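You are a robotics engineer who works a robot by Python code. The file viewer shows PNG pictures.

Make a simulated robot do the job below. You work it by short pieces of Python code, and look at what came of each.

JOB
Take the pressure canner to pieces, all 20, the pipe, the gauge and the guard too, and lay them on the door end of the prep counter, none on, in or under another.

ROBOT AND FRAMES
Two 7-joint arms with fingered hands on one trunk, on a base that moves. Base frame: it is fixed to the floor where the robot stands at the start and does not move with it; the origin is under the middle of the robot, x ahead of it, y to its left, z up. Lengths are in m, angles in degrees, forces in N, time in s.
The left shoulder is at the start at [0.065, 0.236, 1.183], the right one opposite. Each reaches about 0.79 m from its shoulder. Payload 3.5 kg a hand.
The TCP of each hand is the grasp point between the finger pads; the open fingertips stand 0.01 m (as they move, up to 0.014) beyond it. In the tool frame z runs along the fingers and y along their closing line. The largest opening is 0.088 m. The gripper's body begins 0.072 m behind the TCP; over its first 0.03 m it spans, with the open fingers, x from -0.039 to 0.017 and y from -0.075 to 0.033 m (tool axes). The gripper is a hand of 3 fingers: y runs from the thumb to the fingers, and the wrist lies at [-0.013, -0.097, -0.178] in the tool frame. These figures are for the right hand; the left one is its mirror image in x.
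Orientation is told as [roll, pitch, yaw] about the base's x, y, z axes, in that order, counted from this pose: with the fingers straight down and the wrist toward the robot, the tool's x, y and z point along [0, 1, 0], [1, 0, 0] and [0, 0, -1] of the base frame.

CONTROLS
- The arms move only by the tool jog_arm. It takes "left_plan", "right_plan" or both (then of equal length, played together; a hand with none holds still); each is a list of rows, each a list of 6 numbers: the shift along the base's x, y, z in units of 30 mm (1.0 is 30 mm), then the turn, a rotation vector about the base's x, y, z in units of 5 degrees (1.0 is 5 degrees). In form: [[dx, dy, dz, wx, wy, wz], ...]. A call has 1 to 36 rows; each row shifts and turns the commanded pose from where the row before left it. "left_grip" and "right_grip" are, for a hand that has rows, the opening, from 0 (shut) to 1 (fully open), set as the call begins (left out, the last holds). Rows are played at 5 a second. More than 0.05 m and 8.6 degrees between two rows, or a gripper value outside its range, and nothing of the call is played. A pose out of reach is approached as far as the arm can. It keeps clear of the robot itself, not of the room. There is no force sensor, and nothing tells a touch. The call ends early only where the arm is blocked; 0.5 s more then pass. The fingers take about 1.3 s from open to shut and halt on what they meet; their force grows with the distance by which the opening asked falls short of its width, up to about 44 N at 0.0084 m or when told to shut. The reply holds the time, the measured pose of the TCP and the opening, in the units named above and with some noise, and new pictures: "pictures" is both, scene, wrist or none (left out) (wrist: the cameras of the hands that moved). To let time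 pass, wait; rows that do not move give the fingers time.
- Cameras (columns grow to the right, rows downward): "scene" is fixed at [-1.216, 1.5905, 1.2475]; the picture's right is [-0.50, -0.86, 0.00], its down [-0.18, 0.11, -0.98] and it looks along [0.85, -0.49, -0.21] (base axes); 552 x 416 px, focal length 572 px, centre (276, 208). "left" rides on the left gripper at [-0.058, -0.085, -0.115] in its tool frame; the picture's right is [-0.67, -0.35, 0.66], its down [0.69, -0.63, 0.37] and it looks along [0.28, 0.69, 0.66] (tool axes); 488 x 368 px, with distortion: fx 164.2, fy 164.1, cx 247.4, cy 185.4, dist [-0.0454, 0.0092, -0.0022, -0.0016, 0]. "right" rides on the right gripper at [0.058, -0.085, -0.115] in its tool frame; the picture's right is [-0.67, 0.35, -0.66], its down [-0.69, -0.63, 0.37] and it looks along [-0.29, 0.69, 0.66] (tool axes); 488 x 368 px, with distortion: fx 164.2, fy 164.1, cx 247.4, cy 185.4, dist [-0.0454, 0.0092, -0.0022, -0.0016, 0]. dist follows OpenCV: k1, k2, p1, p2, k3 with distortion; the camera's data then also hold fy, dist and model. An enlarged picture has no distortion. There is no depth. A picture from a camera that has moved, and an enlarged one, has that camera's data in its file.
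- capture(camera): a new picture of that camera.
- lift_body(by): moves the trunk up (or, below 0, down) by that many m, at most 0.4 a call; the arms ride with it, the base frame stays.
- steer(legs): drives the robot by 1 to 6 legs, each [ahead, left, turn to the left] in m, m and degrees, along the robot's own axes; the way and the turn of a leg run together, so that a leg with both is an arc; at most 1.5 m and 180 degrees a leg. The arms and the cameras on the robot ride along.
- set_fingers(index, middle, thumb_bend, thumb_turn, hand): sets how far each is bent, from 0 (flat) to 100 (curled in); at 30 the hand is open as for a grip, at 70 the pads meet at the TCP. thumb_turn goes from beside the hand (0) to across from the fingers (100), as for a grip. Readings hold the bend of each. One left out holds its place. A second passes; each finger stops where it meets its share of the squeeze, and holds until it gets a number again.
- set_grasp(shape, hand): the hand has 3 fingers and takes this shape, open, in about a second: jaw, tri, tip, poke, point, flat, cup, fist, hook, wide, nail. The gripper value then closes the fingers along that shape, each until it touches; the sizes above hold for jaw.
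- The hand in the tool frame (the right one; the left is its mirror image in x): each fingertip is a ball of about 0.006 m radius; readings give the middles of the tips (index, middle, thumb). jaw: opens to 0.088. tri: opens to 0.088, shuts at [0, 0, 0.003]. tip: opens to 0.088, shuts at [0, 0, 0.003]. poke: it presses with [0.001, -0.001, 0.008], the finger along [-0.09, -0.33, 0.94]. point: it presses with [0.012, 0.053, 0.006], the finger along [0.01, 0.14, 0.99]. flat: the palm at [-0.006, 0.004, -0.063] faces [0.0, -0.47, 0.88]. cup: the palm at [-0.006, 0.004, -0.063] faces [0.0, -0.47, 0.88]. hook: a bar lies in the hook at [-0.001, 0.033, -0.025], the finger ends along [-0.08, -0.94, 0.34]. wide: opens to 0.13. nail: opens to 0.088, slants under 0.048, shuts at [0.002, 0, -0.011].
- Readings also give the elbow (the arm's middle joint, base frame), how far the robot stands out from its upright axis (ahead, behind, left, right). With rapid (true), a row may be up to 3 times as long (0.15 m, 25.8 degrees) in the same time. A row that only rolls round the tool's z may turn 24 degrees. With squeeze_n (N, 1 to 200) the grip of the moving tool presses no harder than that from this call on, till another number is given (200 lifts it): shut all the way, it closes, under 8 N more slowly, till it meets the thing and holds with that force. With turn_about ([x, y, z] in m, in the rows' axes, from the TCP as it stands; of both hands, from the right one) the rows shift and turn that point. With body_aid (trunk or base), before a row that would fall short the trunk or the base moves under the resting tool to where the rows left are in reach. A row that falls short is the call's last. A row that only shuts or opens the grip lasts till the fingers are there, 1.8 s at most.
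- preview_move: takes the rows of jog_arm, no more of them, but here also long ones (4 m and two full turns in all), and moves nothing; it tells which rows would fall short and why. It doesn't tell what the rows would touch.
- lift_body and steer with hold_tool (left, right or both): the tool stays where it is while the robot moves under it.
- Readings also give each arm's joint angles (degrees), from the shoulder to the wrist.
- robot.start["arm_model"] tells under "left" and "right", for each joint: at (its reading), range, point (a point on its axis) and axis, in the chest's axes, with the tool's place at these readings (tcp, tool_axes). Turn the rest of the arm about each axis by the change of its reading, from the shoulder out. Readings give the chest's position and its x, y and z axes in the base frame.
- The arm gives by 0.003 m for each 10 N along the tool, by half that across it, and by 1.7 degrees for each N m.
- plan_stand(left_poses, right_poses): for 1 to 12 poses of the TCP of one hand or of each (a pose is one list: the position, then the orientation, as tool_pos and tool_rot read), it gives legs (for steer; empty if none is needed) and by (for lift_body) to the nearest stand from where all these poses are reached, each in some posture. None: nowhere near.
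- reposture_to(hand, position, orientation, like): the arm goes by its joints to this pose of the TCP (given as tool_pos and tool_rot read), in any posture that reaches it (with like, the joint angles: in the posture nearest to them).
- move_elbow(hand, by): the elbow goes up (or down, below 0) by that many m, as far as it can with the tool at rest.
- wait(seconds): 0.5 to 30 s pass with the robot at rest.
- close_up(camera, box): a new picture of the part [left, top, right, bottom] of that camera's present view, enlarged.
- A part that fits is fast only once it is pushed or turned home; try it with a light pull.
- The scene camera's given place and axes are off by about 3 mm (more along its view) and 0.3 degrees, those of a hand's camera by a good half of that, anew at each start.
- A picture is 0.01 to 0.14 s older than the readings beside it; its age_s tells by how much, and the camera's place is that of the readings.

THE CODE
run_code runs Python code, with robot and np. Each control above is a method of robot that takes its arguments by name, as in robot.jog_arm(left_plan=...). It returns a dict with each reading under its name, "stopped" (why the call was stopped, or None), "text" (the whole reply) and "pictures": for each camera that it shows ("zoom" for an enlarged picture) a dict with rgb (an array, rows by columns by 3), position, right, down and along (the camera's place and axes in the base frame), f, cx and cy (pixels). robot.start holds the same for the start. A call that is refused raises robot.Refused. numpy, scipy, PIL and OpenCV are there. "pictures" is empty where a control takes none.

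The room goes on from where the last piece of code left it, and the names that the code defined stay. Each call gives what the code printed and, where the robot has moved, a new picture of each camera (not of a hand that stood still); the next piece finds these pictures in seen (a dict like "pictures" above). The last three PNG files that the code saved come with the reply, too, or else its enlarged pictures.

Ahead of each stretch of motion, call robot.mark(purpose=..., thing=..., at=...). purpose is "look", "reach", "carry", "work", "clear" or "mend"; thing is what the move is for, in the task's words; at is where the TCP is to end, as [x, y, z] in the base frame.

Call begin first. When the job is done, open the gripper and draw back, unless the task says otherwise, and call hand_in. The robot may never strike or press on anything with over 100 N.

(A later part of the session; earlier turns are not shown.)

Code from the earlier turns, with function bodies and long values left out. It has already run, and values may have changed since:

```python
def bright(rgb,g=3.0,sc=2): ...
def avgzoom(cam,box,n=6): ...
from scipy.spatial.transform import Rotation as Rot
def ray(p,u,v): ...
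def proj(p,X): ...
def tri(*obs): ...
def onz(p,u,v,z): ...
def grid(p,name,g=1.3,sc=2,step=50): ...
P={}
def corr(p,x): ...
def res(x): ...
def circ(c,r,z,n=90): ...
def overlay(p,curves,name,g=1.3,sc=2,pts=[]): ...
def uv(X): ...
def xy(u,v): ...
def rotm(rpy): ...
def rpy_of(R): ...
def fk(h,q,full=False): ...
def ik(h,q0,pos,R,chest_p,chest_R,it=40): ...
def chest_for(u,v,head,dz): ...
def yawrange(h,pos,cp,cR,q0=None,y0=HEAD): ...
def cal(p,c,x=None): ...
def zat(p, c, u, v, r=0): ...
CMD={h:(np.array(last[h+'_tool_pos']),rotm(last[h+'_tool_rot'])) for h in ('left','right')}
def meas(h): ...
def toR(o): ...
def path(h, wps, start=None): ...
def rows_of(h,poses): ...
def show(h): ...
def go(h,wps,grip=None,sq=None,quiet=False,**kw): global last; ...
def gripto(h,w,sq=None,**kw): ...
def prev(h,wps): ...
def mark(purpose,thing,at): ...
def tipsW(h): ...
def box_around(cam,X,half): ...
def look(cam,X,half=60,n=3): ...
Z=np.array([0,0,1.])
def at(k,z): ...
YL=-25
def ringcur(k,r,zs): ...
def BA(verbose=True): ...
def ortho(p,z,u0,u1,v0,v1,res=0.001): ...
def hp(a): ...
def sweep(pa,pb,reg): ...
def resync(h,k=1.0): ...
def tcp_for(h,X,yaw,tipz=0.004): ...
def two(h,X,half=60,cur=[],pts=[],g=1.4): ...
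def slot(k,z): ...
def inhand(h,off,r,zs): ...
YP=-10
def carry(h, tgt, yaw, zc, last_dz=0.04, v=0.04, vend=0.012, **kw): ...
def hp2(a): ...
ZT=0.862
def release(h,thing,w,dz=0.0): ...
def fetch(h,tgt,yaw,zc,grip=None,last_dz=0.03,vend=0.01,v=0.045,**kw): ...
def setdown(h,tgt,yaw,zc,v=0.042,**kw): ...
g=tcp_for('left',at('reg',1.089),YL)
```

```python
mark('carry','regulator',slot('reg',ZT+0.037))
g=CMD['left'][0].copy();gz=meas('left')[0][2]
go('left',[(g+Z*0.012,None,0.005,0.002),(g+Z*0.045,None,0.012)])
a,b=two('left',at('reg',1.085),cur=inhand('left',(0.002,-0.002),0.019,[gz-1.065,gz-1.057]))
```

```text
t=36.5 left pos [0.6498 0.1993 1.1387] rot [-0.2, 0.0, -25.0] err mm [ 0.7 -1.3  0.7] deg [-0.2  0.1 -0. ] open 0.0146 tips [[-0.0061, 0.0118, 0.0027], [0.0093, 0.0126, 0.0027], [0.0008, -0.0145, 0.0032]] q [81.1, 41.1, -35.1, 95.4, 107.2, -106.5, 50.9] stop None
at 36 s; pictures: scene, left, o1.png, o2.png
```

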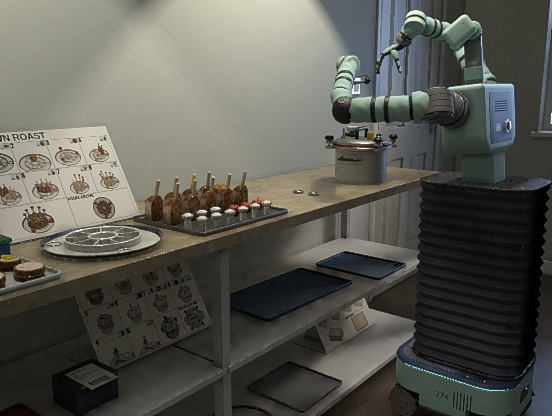

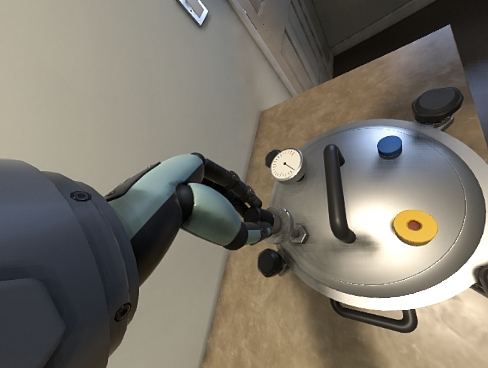

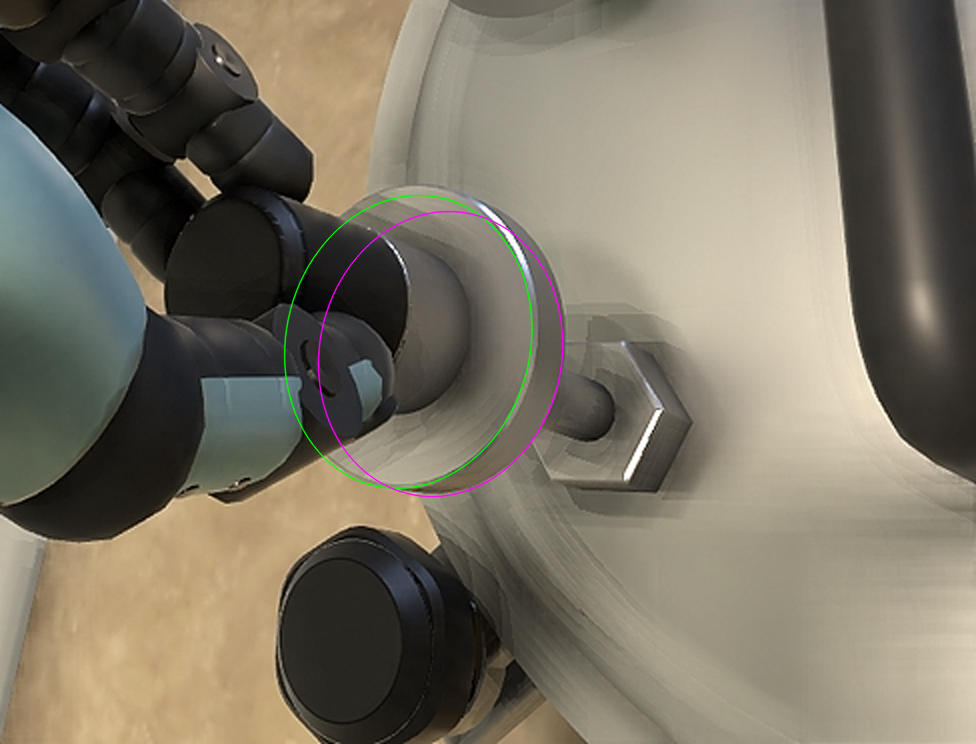

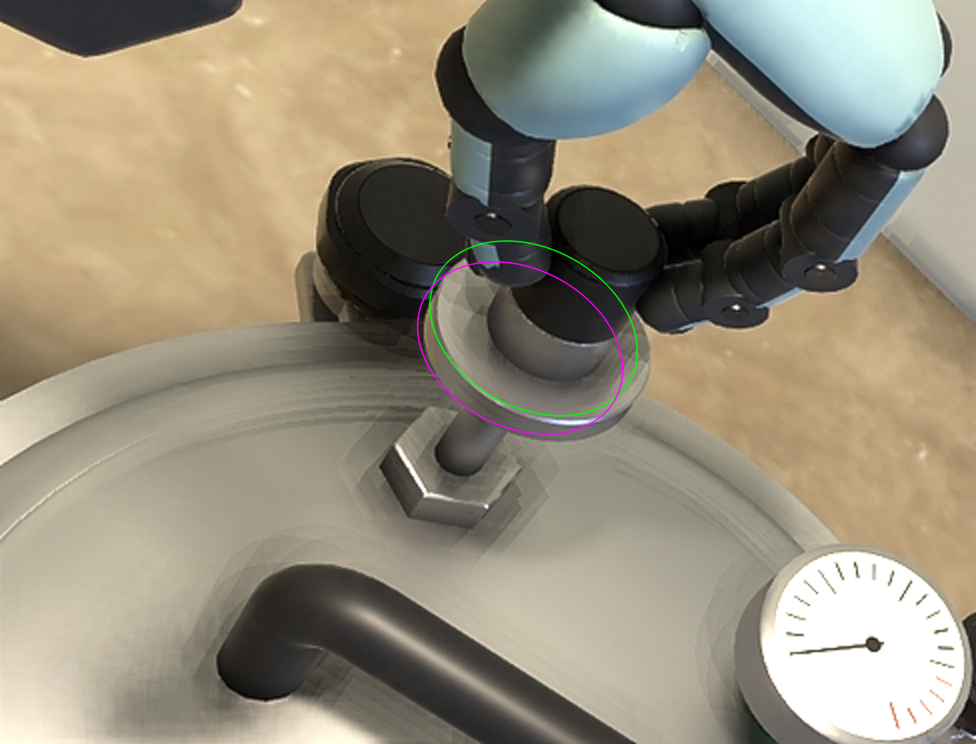

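```python
setdown('left',slot('reg',ZT+0.0372),YP,1.138)
release('left','regulator',0.044)
YG=-50
g=tcp_for('left',at('guard',1.055),YG,0.003)
mark('reach','guard',g)
fetch('left',g,YG,1.115)
a,b=two('left',at('guard',1.06),cur=ringcur('guard',0.0135,[1.068,1.038]),pts=list(tipsW('left')))
```

```text
t=41.3 left pos [0.4007 0.4403 0.8996] rot [0.0, 0.1, -9.9] err mm [0.6 1.3 0.4] deg [0.  0.1 0.1] open 0.0148 tips [[-0.0061, 0.0118, 0.0027], [0.0093, 0.0126, 0.0027], [-0.001, -0.0154, 0.0019]] q [0.2, 43.7, 18.9, 121.7, 94.5, -100.7, 13.3] stop None
t=42.9 left pos [0.4008 0.4406 0.8998] rot [-0.1, 0.1, -9.9] err mm [0.7 1.6 0.6] deg [-0.1  0.1  0.1] open 0.0412 tips [[-0.0048, 0.0279, 0.003], [0.0095, 0.0279, 0.004], [-0.0004, -0.0282, 0.0019]] q [0.2, 43.8, 19.0, 121.6, 94.6, -100.7, 13.3] stop None
t=46.9 left pos [0.5522 0.1447 1.0576] rot [-0.2, 0.0, -49.9] err mm [ 0.9  1.2 -0.4] deg [-0.1  0.2  0.1] open 0.0408 tips [[-0.0048, 0.0279, 0.003], [0.0095, 0.0279, 0.004], [-0.0004, -0.0282, 0.0019]] q [65.1, 40.6, -33.1, 117.0, 110.4, -103.4, 38.4] stop None
at 47 s; pictures: scene, left, o1.png, o2.png
```

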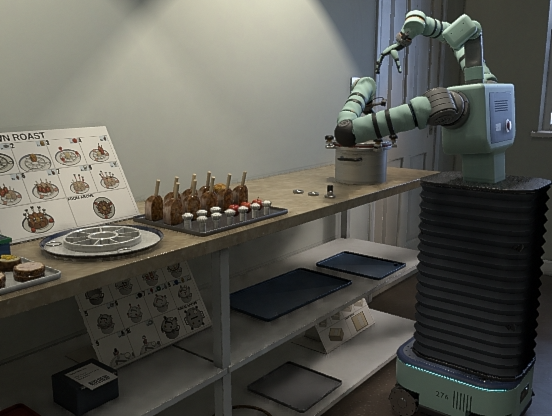

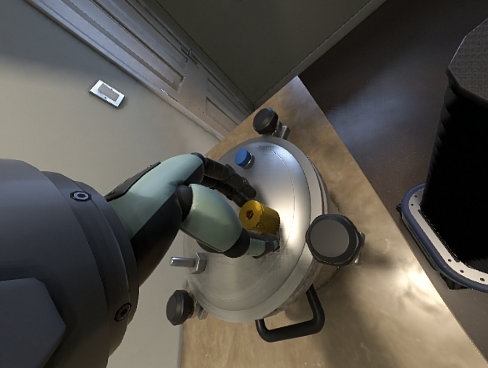

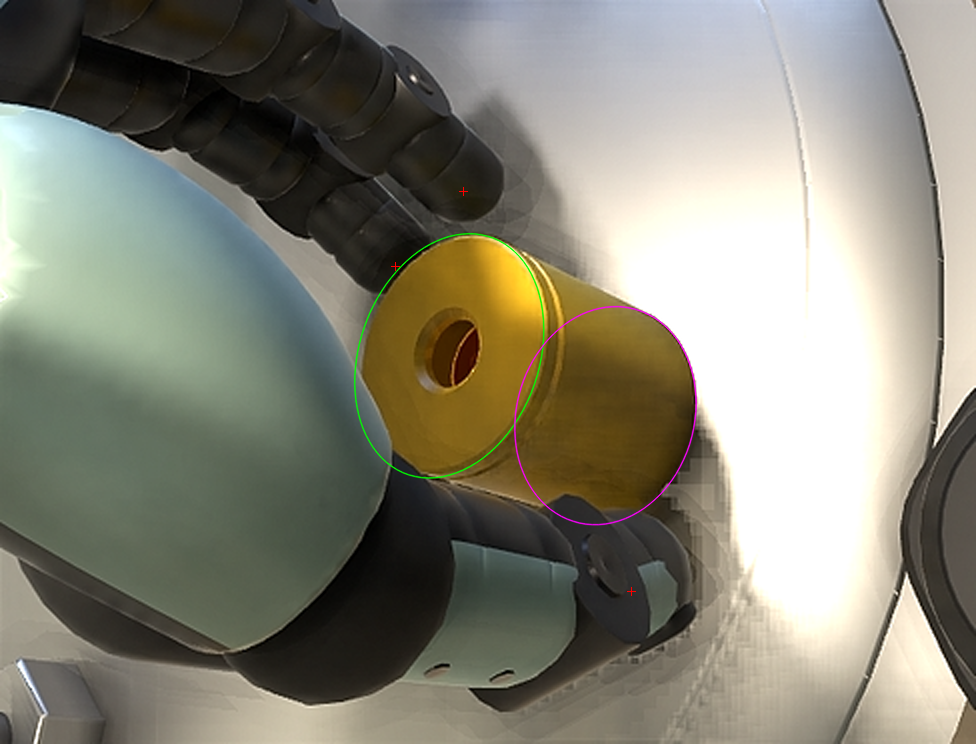

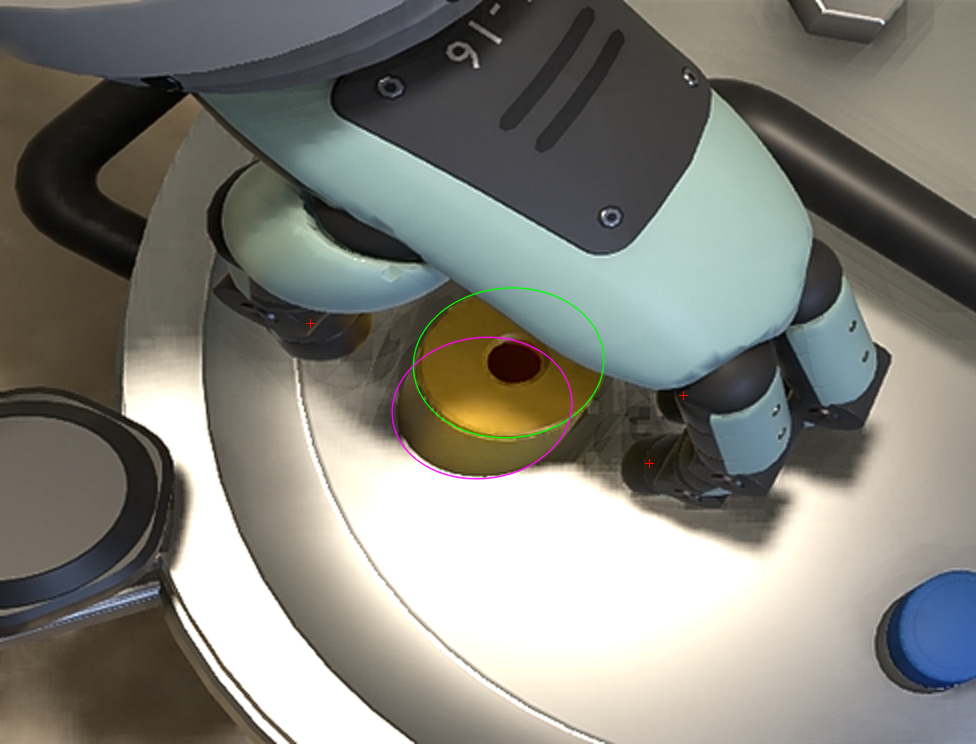

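```python
gripto('left',0.0,sq=8)
a0=look('left',at('guard',1.055),60)
mark('work','guard',CMD['left'][0]+Z*0.04)
g=CMD['left'][0].copy();gz=meas('left')[0][2]
go('left',[(g+Z*0.005,None,0.0025)])
a,b=two('left',at('guard',1.06),cur=ringcur('guard',0.0135,[1.068,1.038]))
overlay(cal(a0,'left'),ringcur('guard',0.0135,[1.068,1.038]),'o3.png',g=1.4)
```

```text
t=48.4 left pos [0.552  0.1449 1.0575] rot [-0.2, 0.0, -49.9] err mm [ 0.7  1.4 -0.5] deg [-0.1  0.2  0.1] open 0.0203 tips [[-0.0061, 0.0167, 0.003], [0.0091, 0.015, 0.004], [0.0001, -0.0166, 0.0034]] q [65.1, 40.6, -33.0, 117.0, 110.4, -103.4, 38.4] stop None
t=49.3 left pos [0.5515 0.1444 1.0596] rot [-0.2, 0.1, -49.9] err mm [ 0.2  0.9 -3.4] deg [-0.1  0.2  0.1] open 0.0171 tips [[-0.0055, 0.0148, 0.0031], [0.0103, 0.015, 0.0046], [0.0001, -0.0166, 0.0034]] q [65.5, 40.9, -33.1, 117.2, 110.8, -103.4, 38.8] stop None
at 49 s; pictures: scene, left, o1.png, o2.png, o3.png
```

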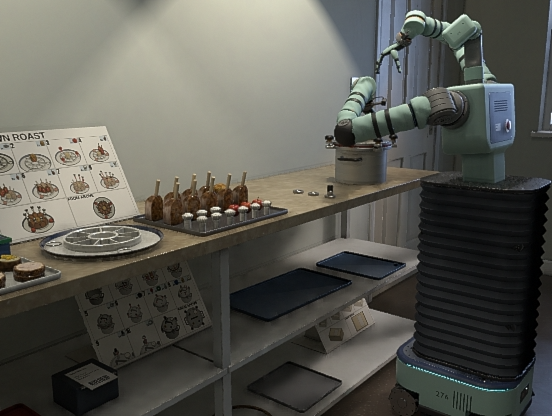

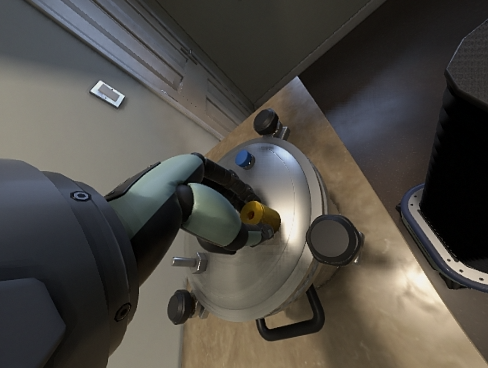

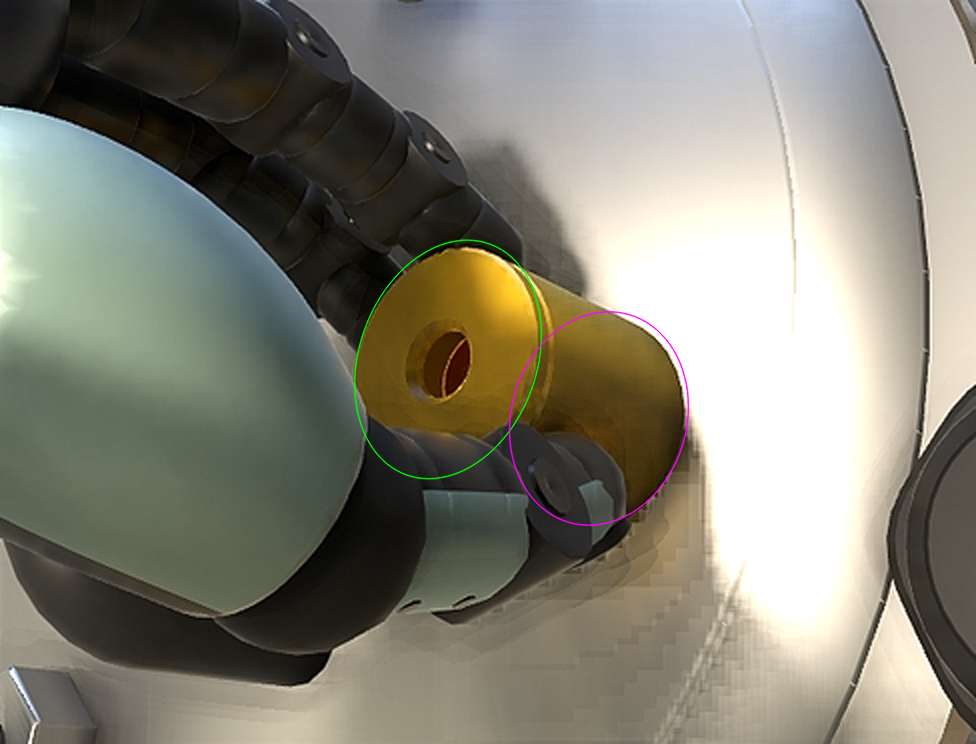

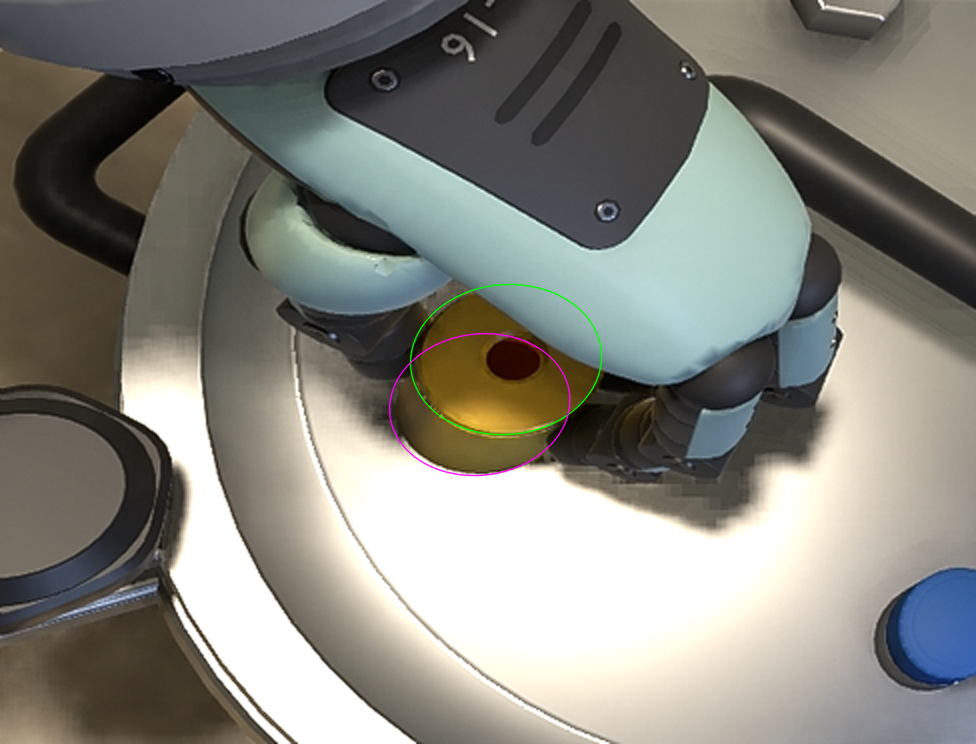

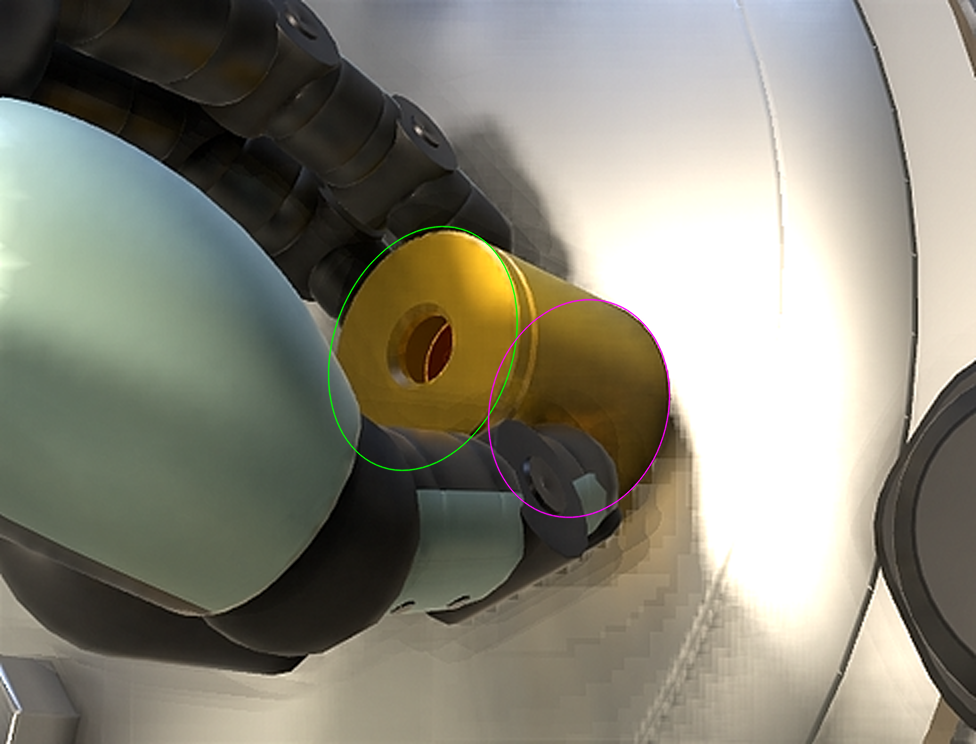

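```python
def yaw_of(h): return rpy_of(CMD[h][1])[2]
def twist(h,c,dyaw,dz=0.0,step=8.0,**kw):
    p,R=CMD[h];c=np.r_[c[:2],p[2]];n=int(np.ceil(abs(dyaw)/step));w=[]
    for i in range(1,n+1):
        Rz=Rot.from_euler('z',dyaw*i/n,degrees=True).as_matrix()
        w.append((c+Rz@(p-c)+Z*dz*i/n,Rz@R,1.0,0,30))
    return go(h,w,**kw)
def axis_in_cmd(h,off): p,R=CMD[h];return p+R@np.array([off[0],off[1],0])
cg=axis_in_cmd('left',(0.002,0.0))
twist('left',cg,64,0.0,sq=12)
a,b=two('left',at('guard',1.06),cur=ringcur('guard',0.0135,[1.068,1.038]))
```

```text
t=51.4 left pos [0.5543 0.1418 1.0627] rot [0.1, -0.2, 14.1] err mm [ 1.  -1.  -0.3] deg [ 0.1 -0.2  0.1] open 0.0158 tips [[-0.005, 0.0134, 0.0033], [0.0103, 0.0129, 0.0027], [0.0003, -0.0148, 0.002]] q [88.8, 44.6, -60.3, 126.5, 101.8, -122.1, 129.9] stop None
at 51 s; pictures: scene, left, o1.png, o2.png
```

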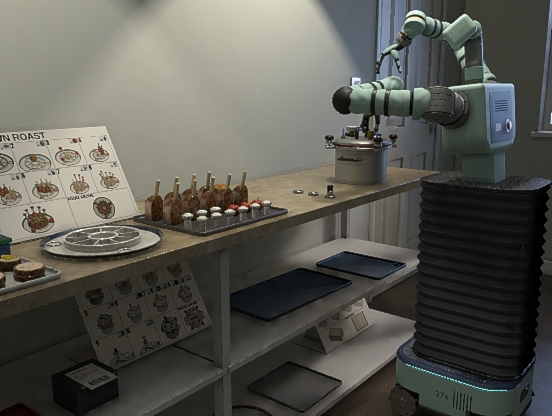

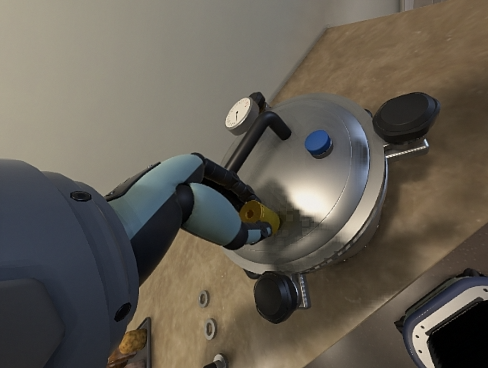

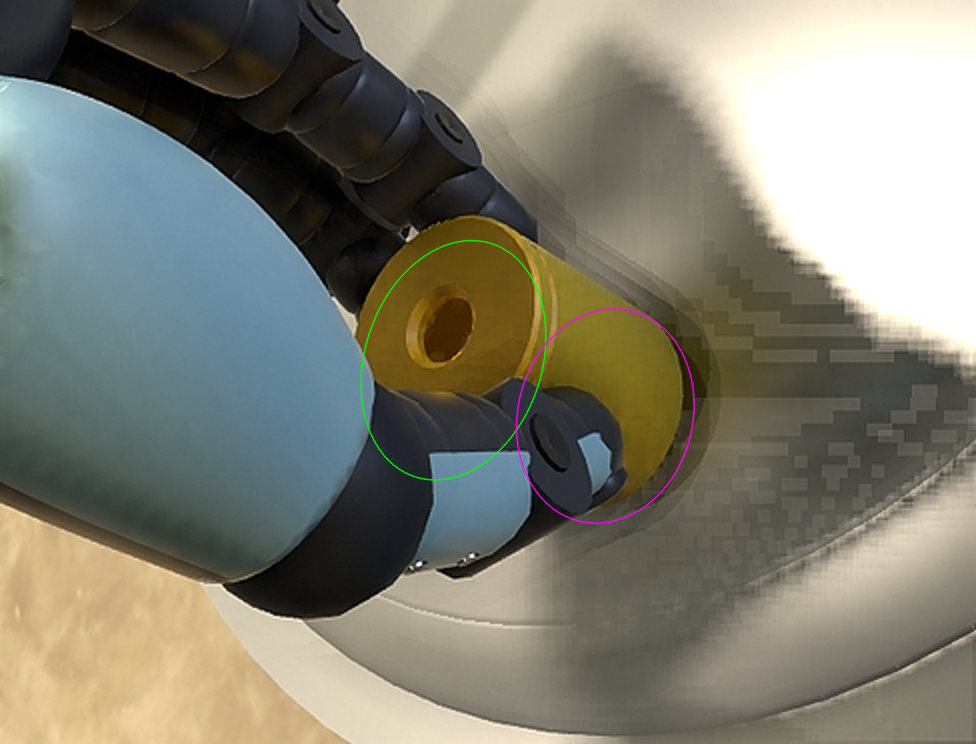

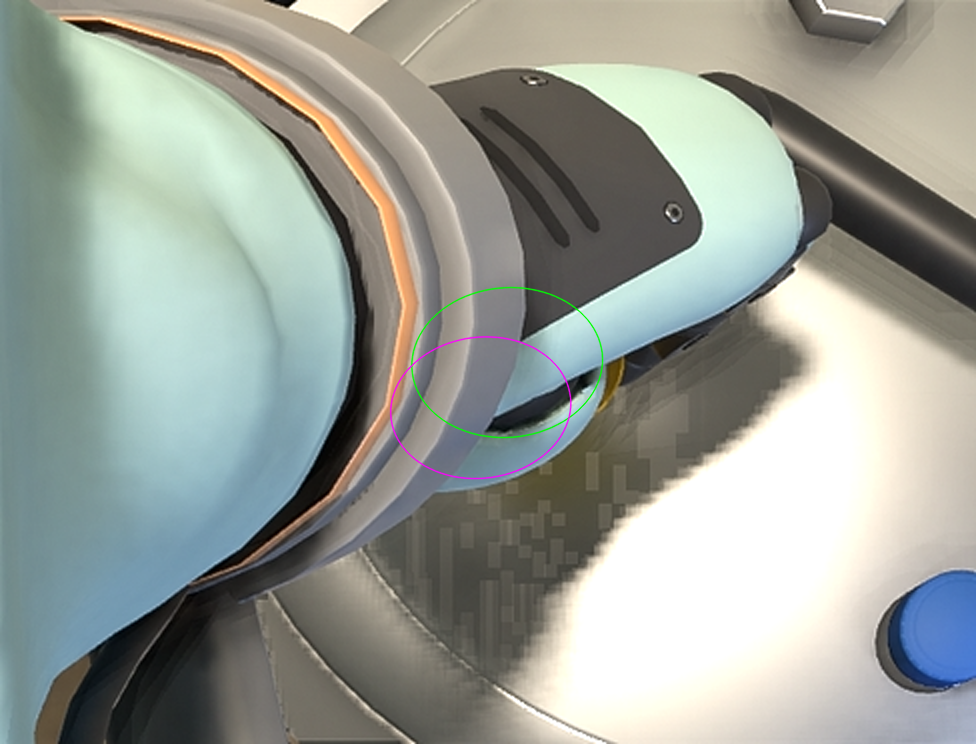

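```python
g=CMD['left'][0].copy()
go('left',[(g+Z*0.007,None,0.0035)])
a=look('left',at('guard',1.06),60)
overlay(cal(a,'left'),ringcur('guard',0.0135,[1.068,1.038])+inhand('left',(0.002,0.001),0.0135,[gz-1.068,gz-1.038]),'o1.png',g=1.4)
s=look('scene',at('guard',1.06),46);overlay(cal(s,'scene'),[],'o2.png',g=1.6)
```

```text
t=52.7 left pos [0.5537 0.1435 1.0707] rot [-0.1, -0.1, 13.8] err mm [0.4 0.7 0.7] deg [-0.1 -0.1 -0.2] open 0.015 tips [[-0.0051, 0.0139, 0.0028], [0.0104, 0.0142, 0.0039], [0.0008, -0.0145, 0.0028]] q [89.5, 45.0, -59.1, 126.4, 103.6, -122.9, 129.8] stop None
at 53 s; pictures: scene, left, o1.png, o2.png
```

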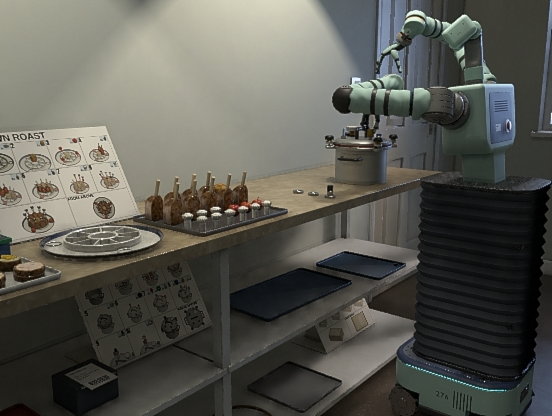

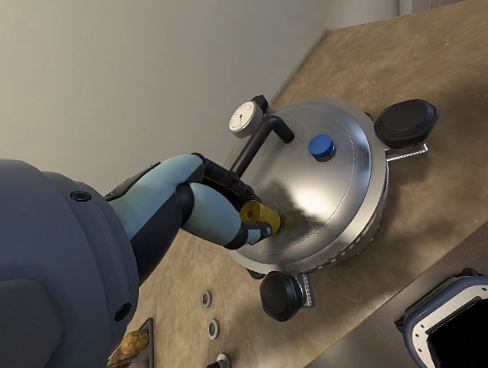

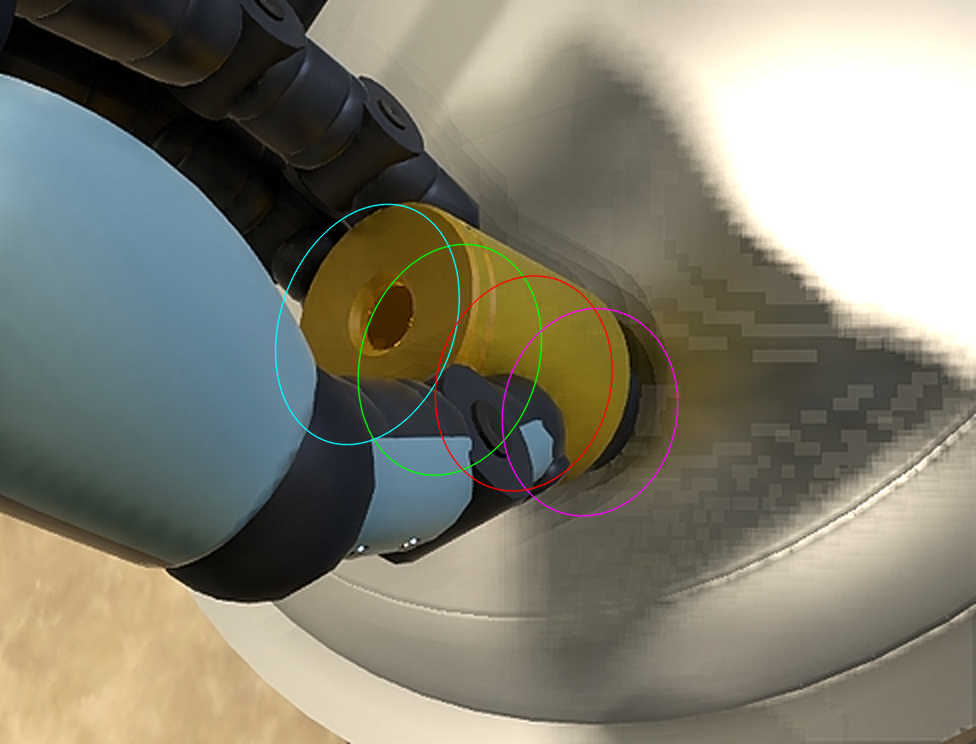

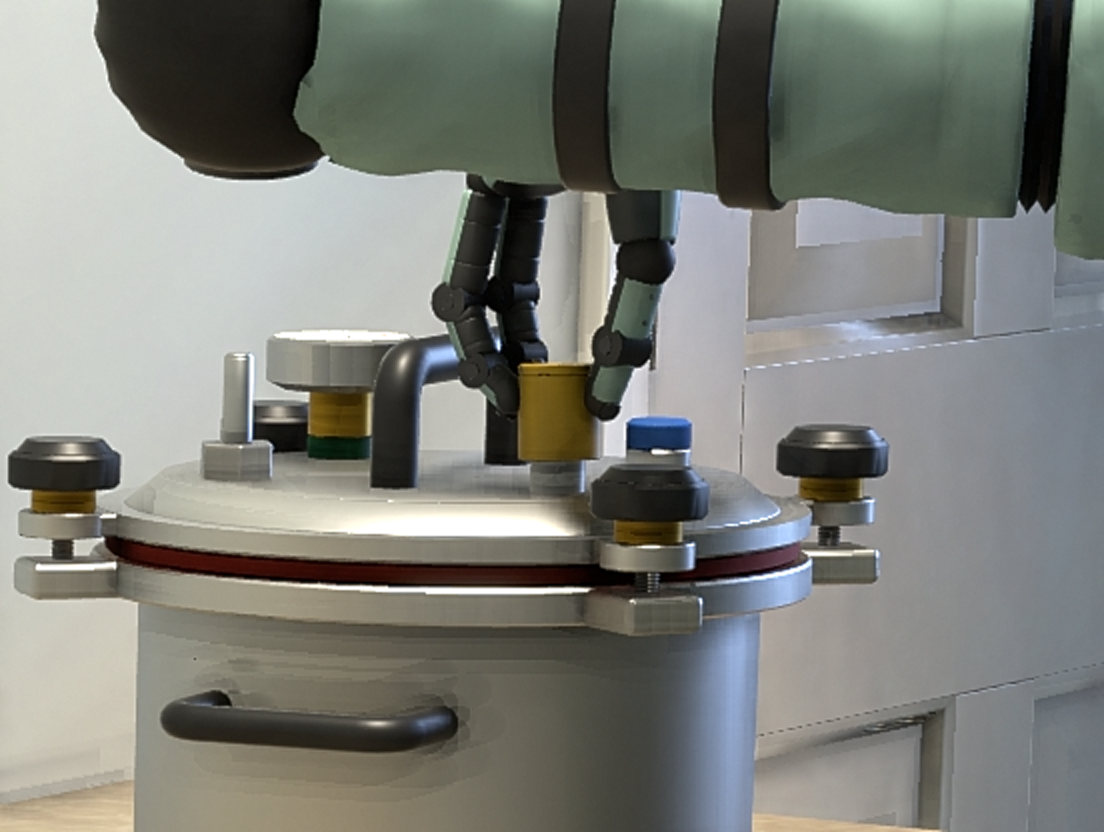

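```python
Sg=cal(s,'scene');hb=meas('left')[0][2]-zat(Sg,P['guard'],559,461,0.0135);print('guard foot under TCP',hb, 'pipe top',zat(Sg,P['reg'],238,353))
mark('carry','guard',slot('guard',ZT+hb))
g=CMD['left'][0].copy()
go('left',[(g+Z*0.032,None,0.009)])
s=look('scene',at('guard',1.06),46);overlay(cal(s,'scene'),[],'o2.png',g=1.6)
a=look('left',at('guard',1.06),60);overlay(cal(a,'left'),[],'o1.png',g=1.6)
```

```text
guard foot under TCP 0.021700000000000053 pipe top 1.0788
t=53.8 left pos [0.5546 0.1427 1.1026] rot [-0.1, -0.1, 13.8] err mm [ 1.3 -0.1  0.6] deg [-0.1 -0.1 -0.2] open 0.015 tips [[-0.0051, 0.0139, 0.0028], [0.0104, 0.0142, 0.0039], [0.0008, -0.0145, 0.0028]] q [94.6, 46.4, -58.0, 124.8, 109.3, -122.9, 129.3] stop None
at 54 s; pictures: scene, left, o2.png, o1.png
```

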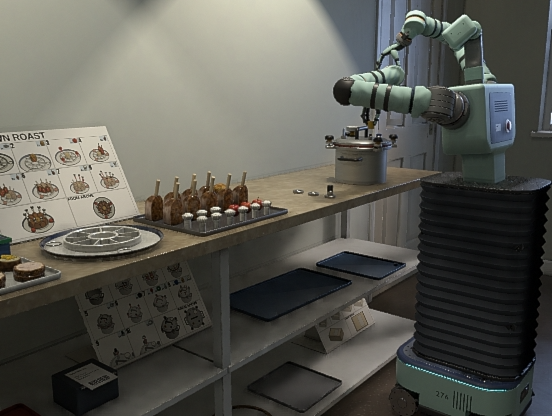

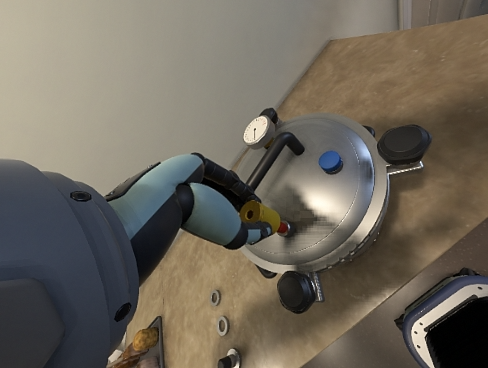

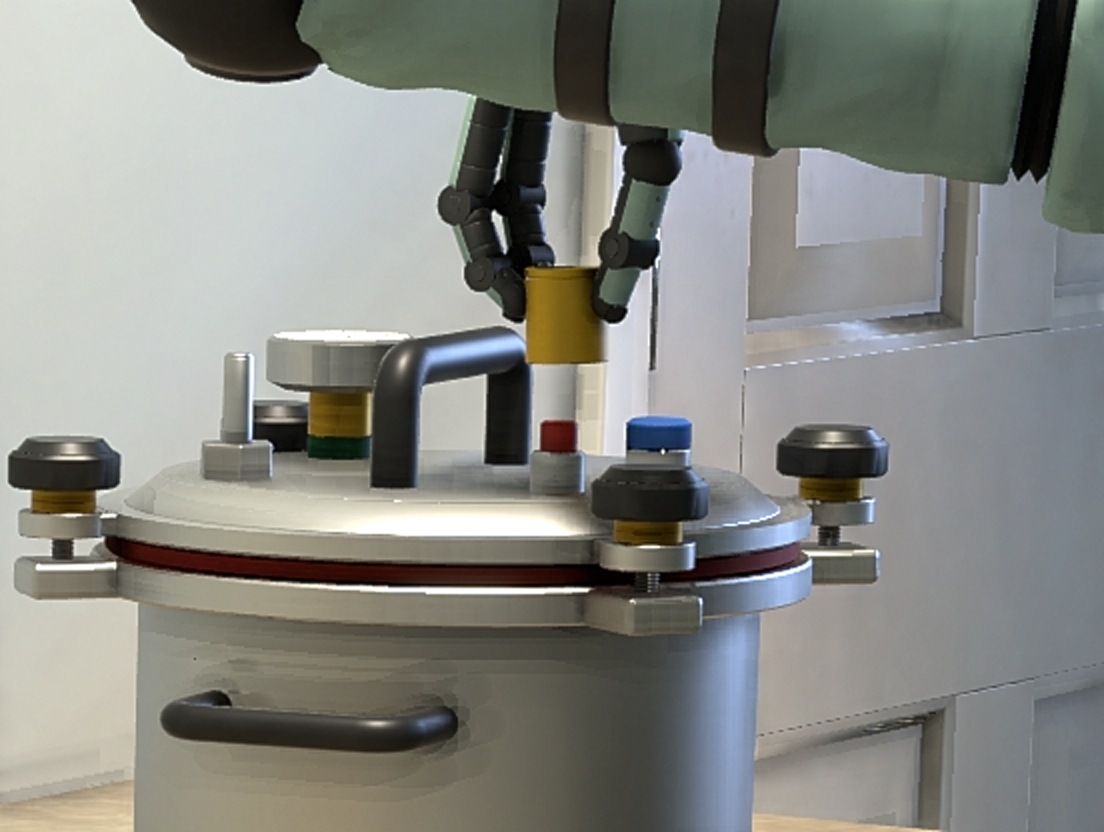

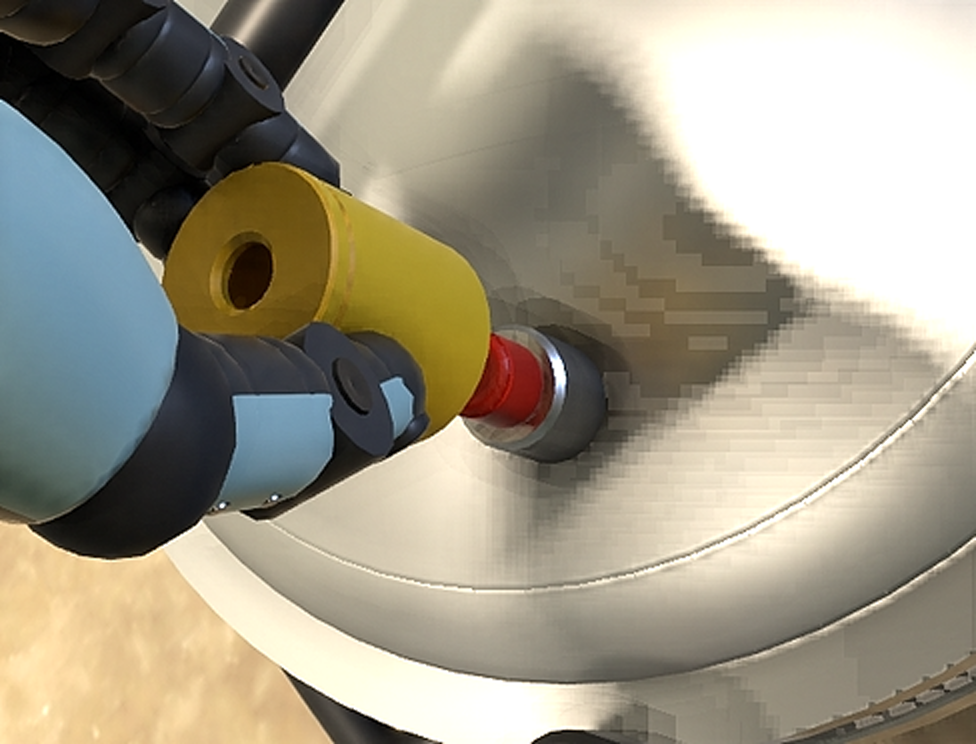

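```python
Sg=cal(s,'scene');print('pin',[zat(Sg,P['guard'],559,v,0.006) for v in (422,452)],'guard foot',meas('left')[0][2]-zat(Sg,P['guard'],566,363,0.0135))
P['pin']=P['guard'].copy()
setdown('left',slot('guard',ZT+0.0212),-5,1.102)
release('left','guard',0.040)
YN=-35
g=tcp_for('left',at('pin',1.058),YN,0.003)
mark('reach','pin',g)
fetch('left',g,YN,1.112)
a,b=two('left',at('pin',1.056),half=45,cur=ringcur('pin',0.006,[1.0625,1.052]),pts=list(tipsW('left')))
```

```text
pin [1.061, 1.0513] guard foot 0.02190000000000003
t=57.7 left pos [0.5791 0.3692 0.8849] rot [0.0, 0.0, -4.8] err mm [ 1.  -0.5  1.7] deg [0.  0.  0.2] open 0.0151 tips [[-0.0051, 0.0135, 0.0035], [0.0101, 0.013, 0.0043], [0.0008, -0.0145, 0.0028]] q [33.8, 49.4, -23.2, 104.5, 73.6, -81.2, 34.9] stop None
t=59.1 left pos [0.5791 0.3692 0.8849] rot [0.0, 0.0, -4.8] err mm [ 1.  -0.5  1.7] deg [0.  0.  0.2] open 0.0403 tips [[-0.0058, 0.0254, 0.0033], [0.0084, 0.0266, 0.0029], [0.0004, -0.0271, 0.0027]] q [33.8, 49.4, -23.2, 104.6, 73.5, -81.2, 34.9] stop None
t=62.5 left pos [0.552  0.1416 1.0626] rot [-0.2, 0.1, -35.2] err mm [ 0.4 -1.5  1.6] deg [-0.1  0.2 -0.2] open 0.0404 tips [[-0.0058, 0.0254, 0.0033], [0.0084, 0.0266, 0.0029], [0.0004, -0.0271, 0.0027]] q [67.2, 42.1, -36.0, 121.8, 103.2, -104.9, 57.6] stop None
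at 63 s; pictures: scene, left, o1.png, o2.png
```

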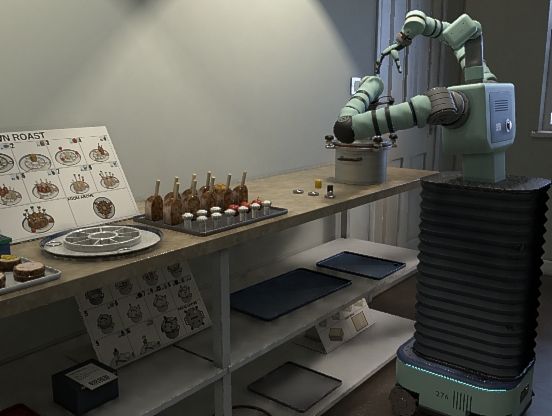

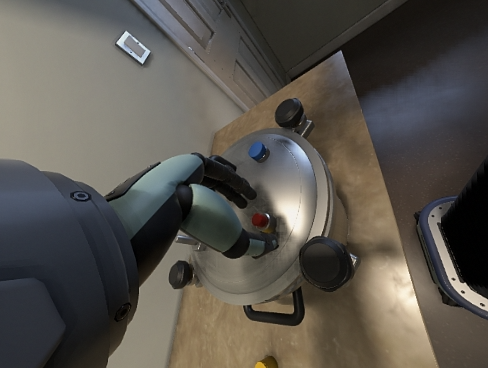

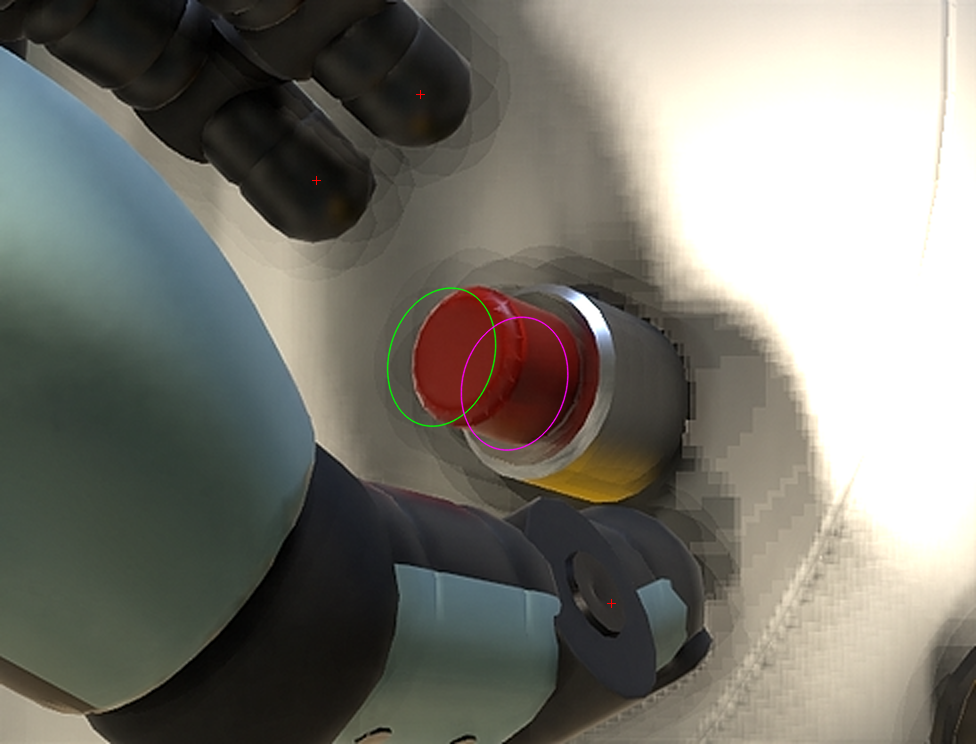

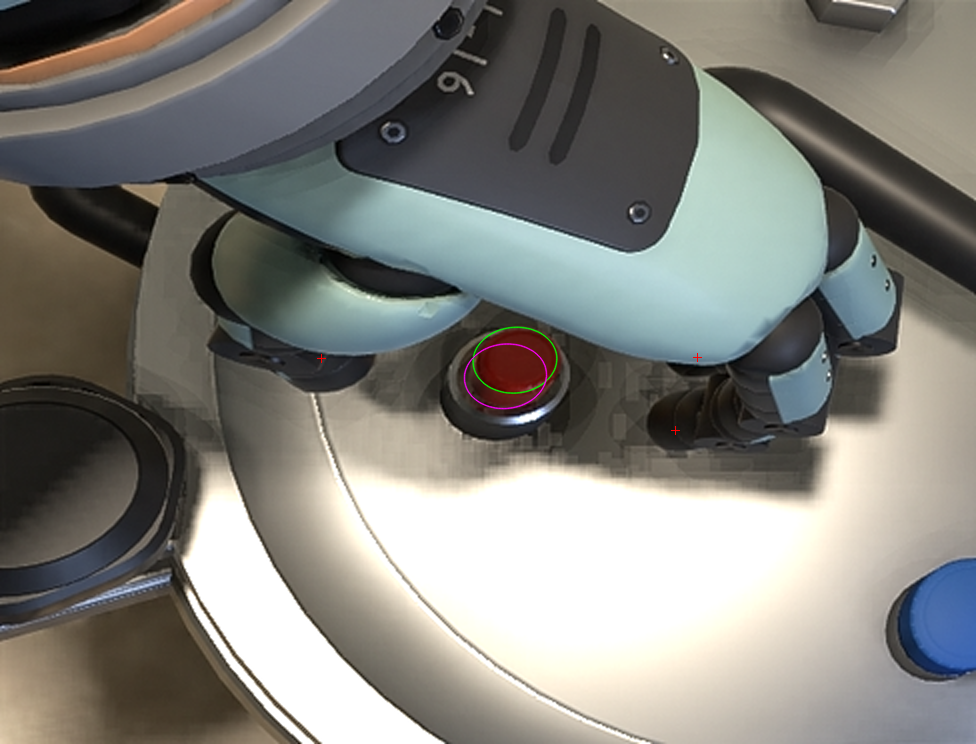

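```python
def px(w): return (np.array(w)+0.5)/2-0.5
def intool(h,X): p,R=meas(h);return R.T@(np.array(X)-p)
X1=onz(cal(a,'left'),*px((467,355)),1.061);X2,e=tri((cal(a,'left'),*px((467,355))),(cal(b,'right'),*px((515,364))))
print(X1,X2,e,intool('left',X1),intool('left',X2))
```

```text
[0.5512 0.1439 1.061 ] [0.5531 0.1443 1.059 ] [0.0004, 0.0004] [ 0.0014 -0.002   0.0016] [ 0.0029 -0.0006  0.0036]
at 63 s; pictures: none, as the robot has not moved
```

```python
p,R=CMD['left'];g=p+R@np.array([0.0003,-0.001,0.003])
go('left',[(g,None,0.004)],grip=0.024)
gripto('left',0.0,sq=5)
a0=look('left',at('pin',1.056),45);overlay(cal(a0,'left'),[],'o3.png',g=1.6)
mark('carry','pin',slot('pin',ZT+0.02))
go('left',[(g+Z*0.006,None,0.003)])
a=look('left',at('pin',1.056),45);overlay(cal(a,'left'),[],'o1.png',g=1.6)
```

```text
t=63.2 left pos [0.5516 0.1436 1.0588] rot [-0.3, 0.2, -35.2] err mm [ 0.6 -0.3  0.8] deg [-0.1  0.3 -0.2] open 0.0294 tips [[-0.0055, 0.0205, 0.003], [0.0087, 0.0189, 0.003], [0.0001, -0.0199, 0.0026]] q [66.5, 42.2, -36.0, 121.9, 102.7, -104.7, 57.1] stop None
t=65.4 left pos [0.5529 0.1435 1.0598] rot [-0.2, 0.1, -35.2] err mm [ 1.9 -0.4  1.8] deg [-0.1  0.2 -0.2] open 0.0039 tips [[-0.0043, 0.0045, 0.0026], [0.0106, 0.0057, 0.0029], [-0.0009, -0.0089, 0.0023]] q [66.5, 42.3, -35.9, 122.0, 102.8, -104.6, 57.2] stop None
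t=66.3 left pos [0.5514 0.1436 1.0653] rot [-0.3, 0.2, -35.2] err mm [ 0.4 -0.3  1.3] deg [-0.1  0.3 -0.2] open 0.0032 tips [[-0.0051, 0.0039, 0.0031], [0.0106, 0.0057, 0.0029], [-0.0001, -0.0088, 0.0015]] q [67.4, 42.5, -35.9, 121.8, 103.7, -104.8, 57.5] stop None
at 66 s; pictures: scene, left, o3.png, o1.png
```

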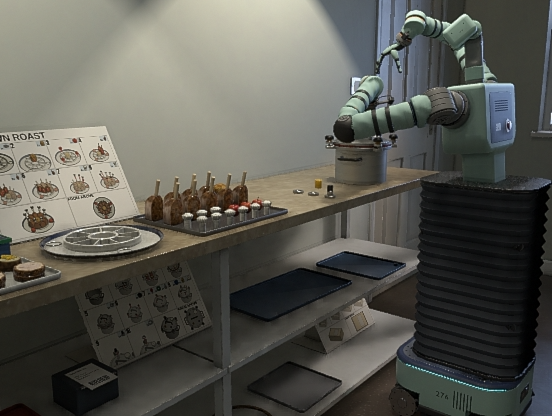

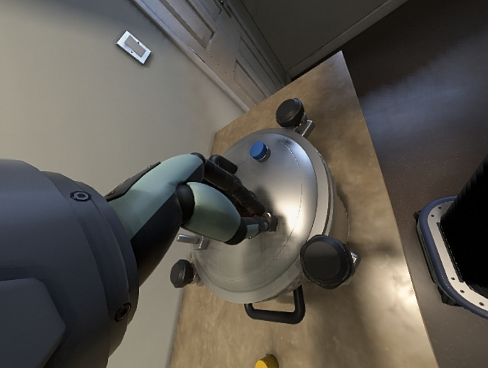

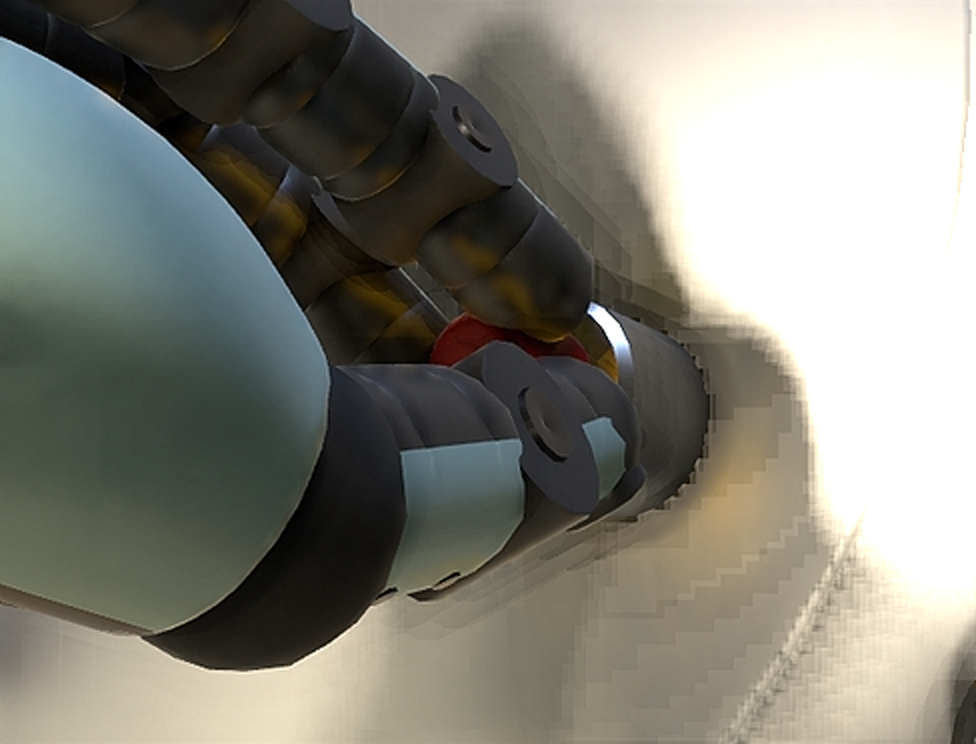

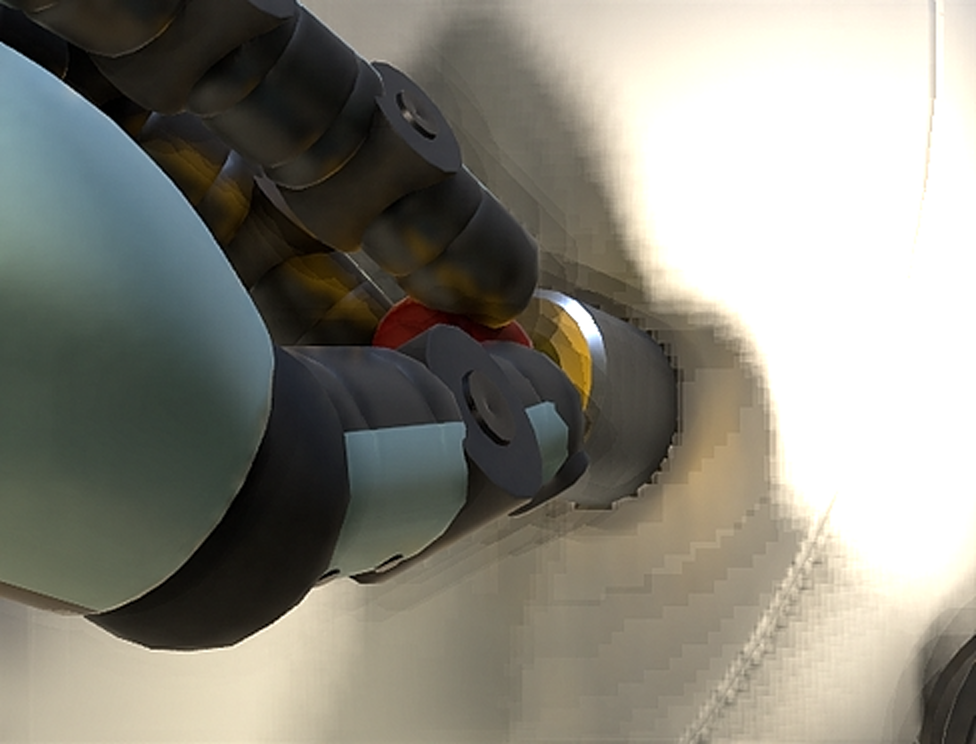

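```python
g=CMD['left'][0].copy()
tg=slot('pin',ZT+0.04)
go('left',[(g+Z*0.02,None,0.006,0.005),(np.r_[g[:2],1.105],None,0.02,0.015),(np.r_[tg[:2],1.105],-5,0.04,0.09),(tg+Z*0.04,-5,0.036,0.02),(tg,-5,0.014)])
X=slot('pin',ZT+0.025)
s=look('scene',X,46);overlay(cal(s,'scene'),[circ(X,0.006,ZT)],'o2.png',g=1.5,sc=2)
a=look('left',X,45);overlay(cal(a,'left'),[],'o1.png',g=1.6)
```

```text
t=71.1 left pos [0.5542 0.4304 0.9017] rot [-0.1, 0.0, -5.2] err mm [ 0.   0.3 -0.3] deg [-0.1  0.  -0.2] open 0.0019 tips [[-0.0051, 0.0039, 0.0031], [0.0092, 0.0059, 0.0044], [-0.0001, -0.0088, 0.0015]] q [29.0, 52.3, -12.4, 101.8, 82.1, -83.5, 24.3] stop None
at 71 s; pictures: scene, left, o2.png, o1.png
```

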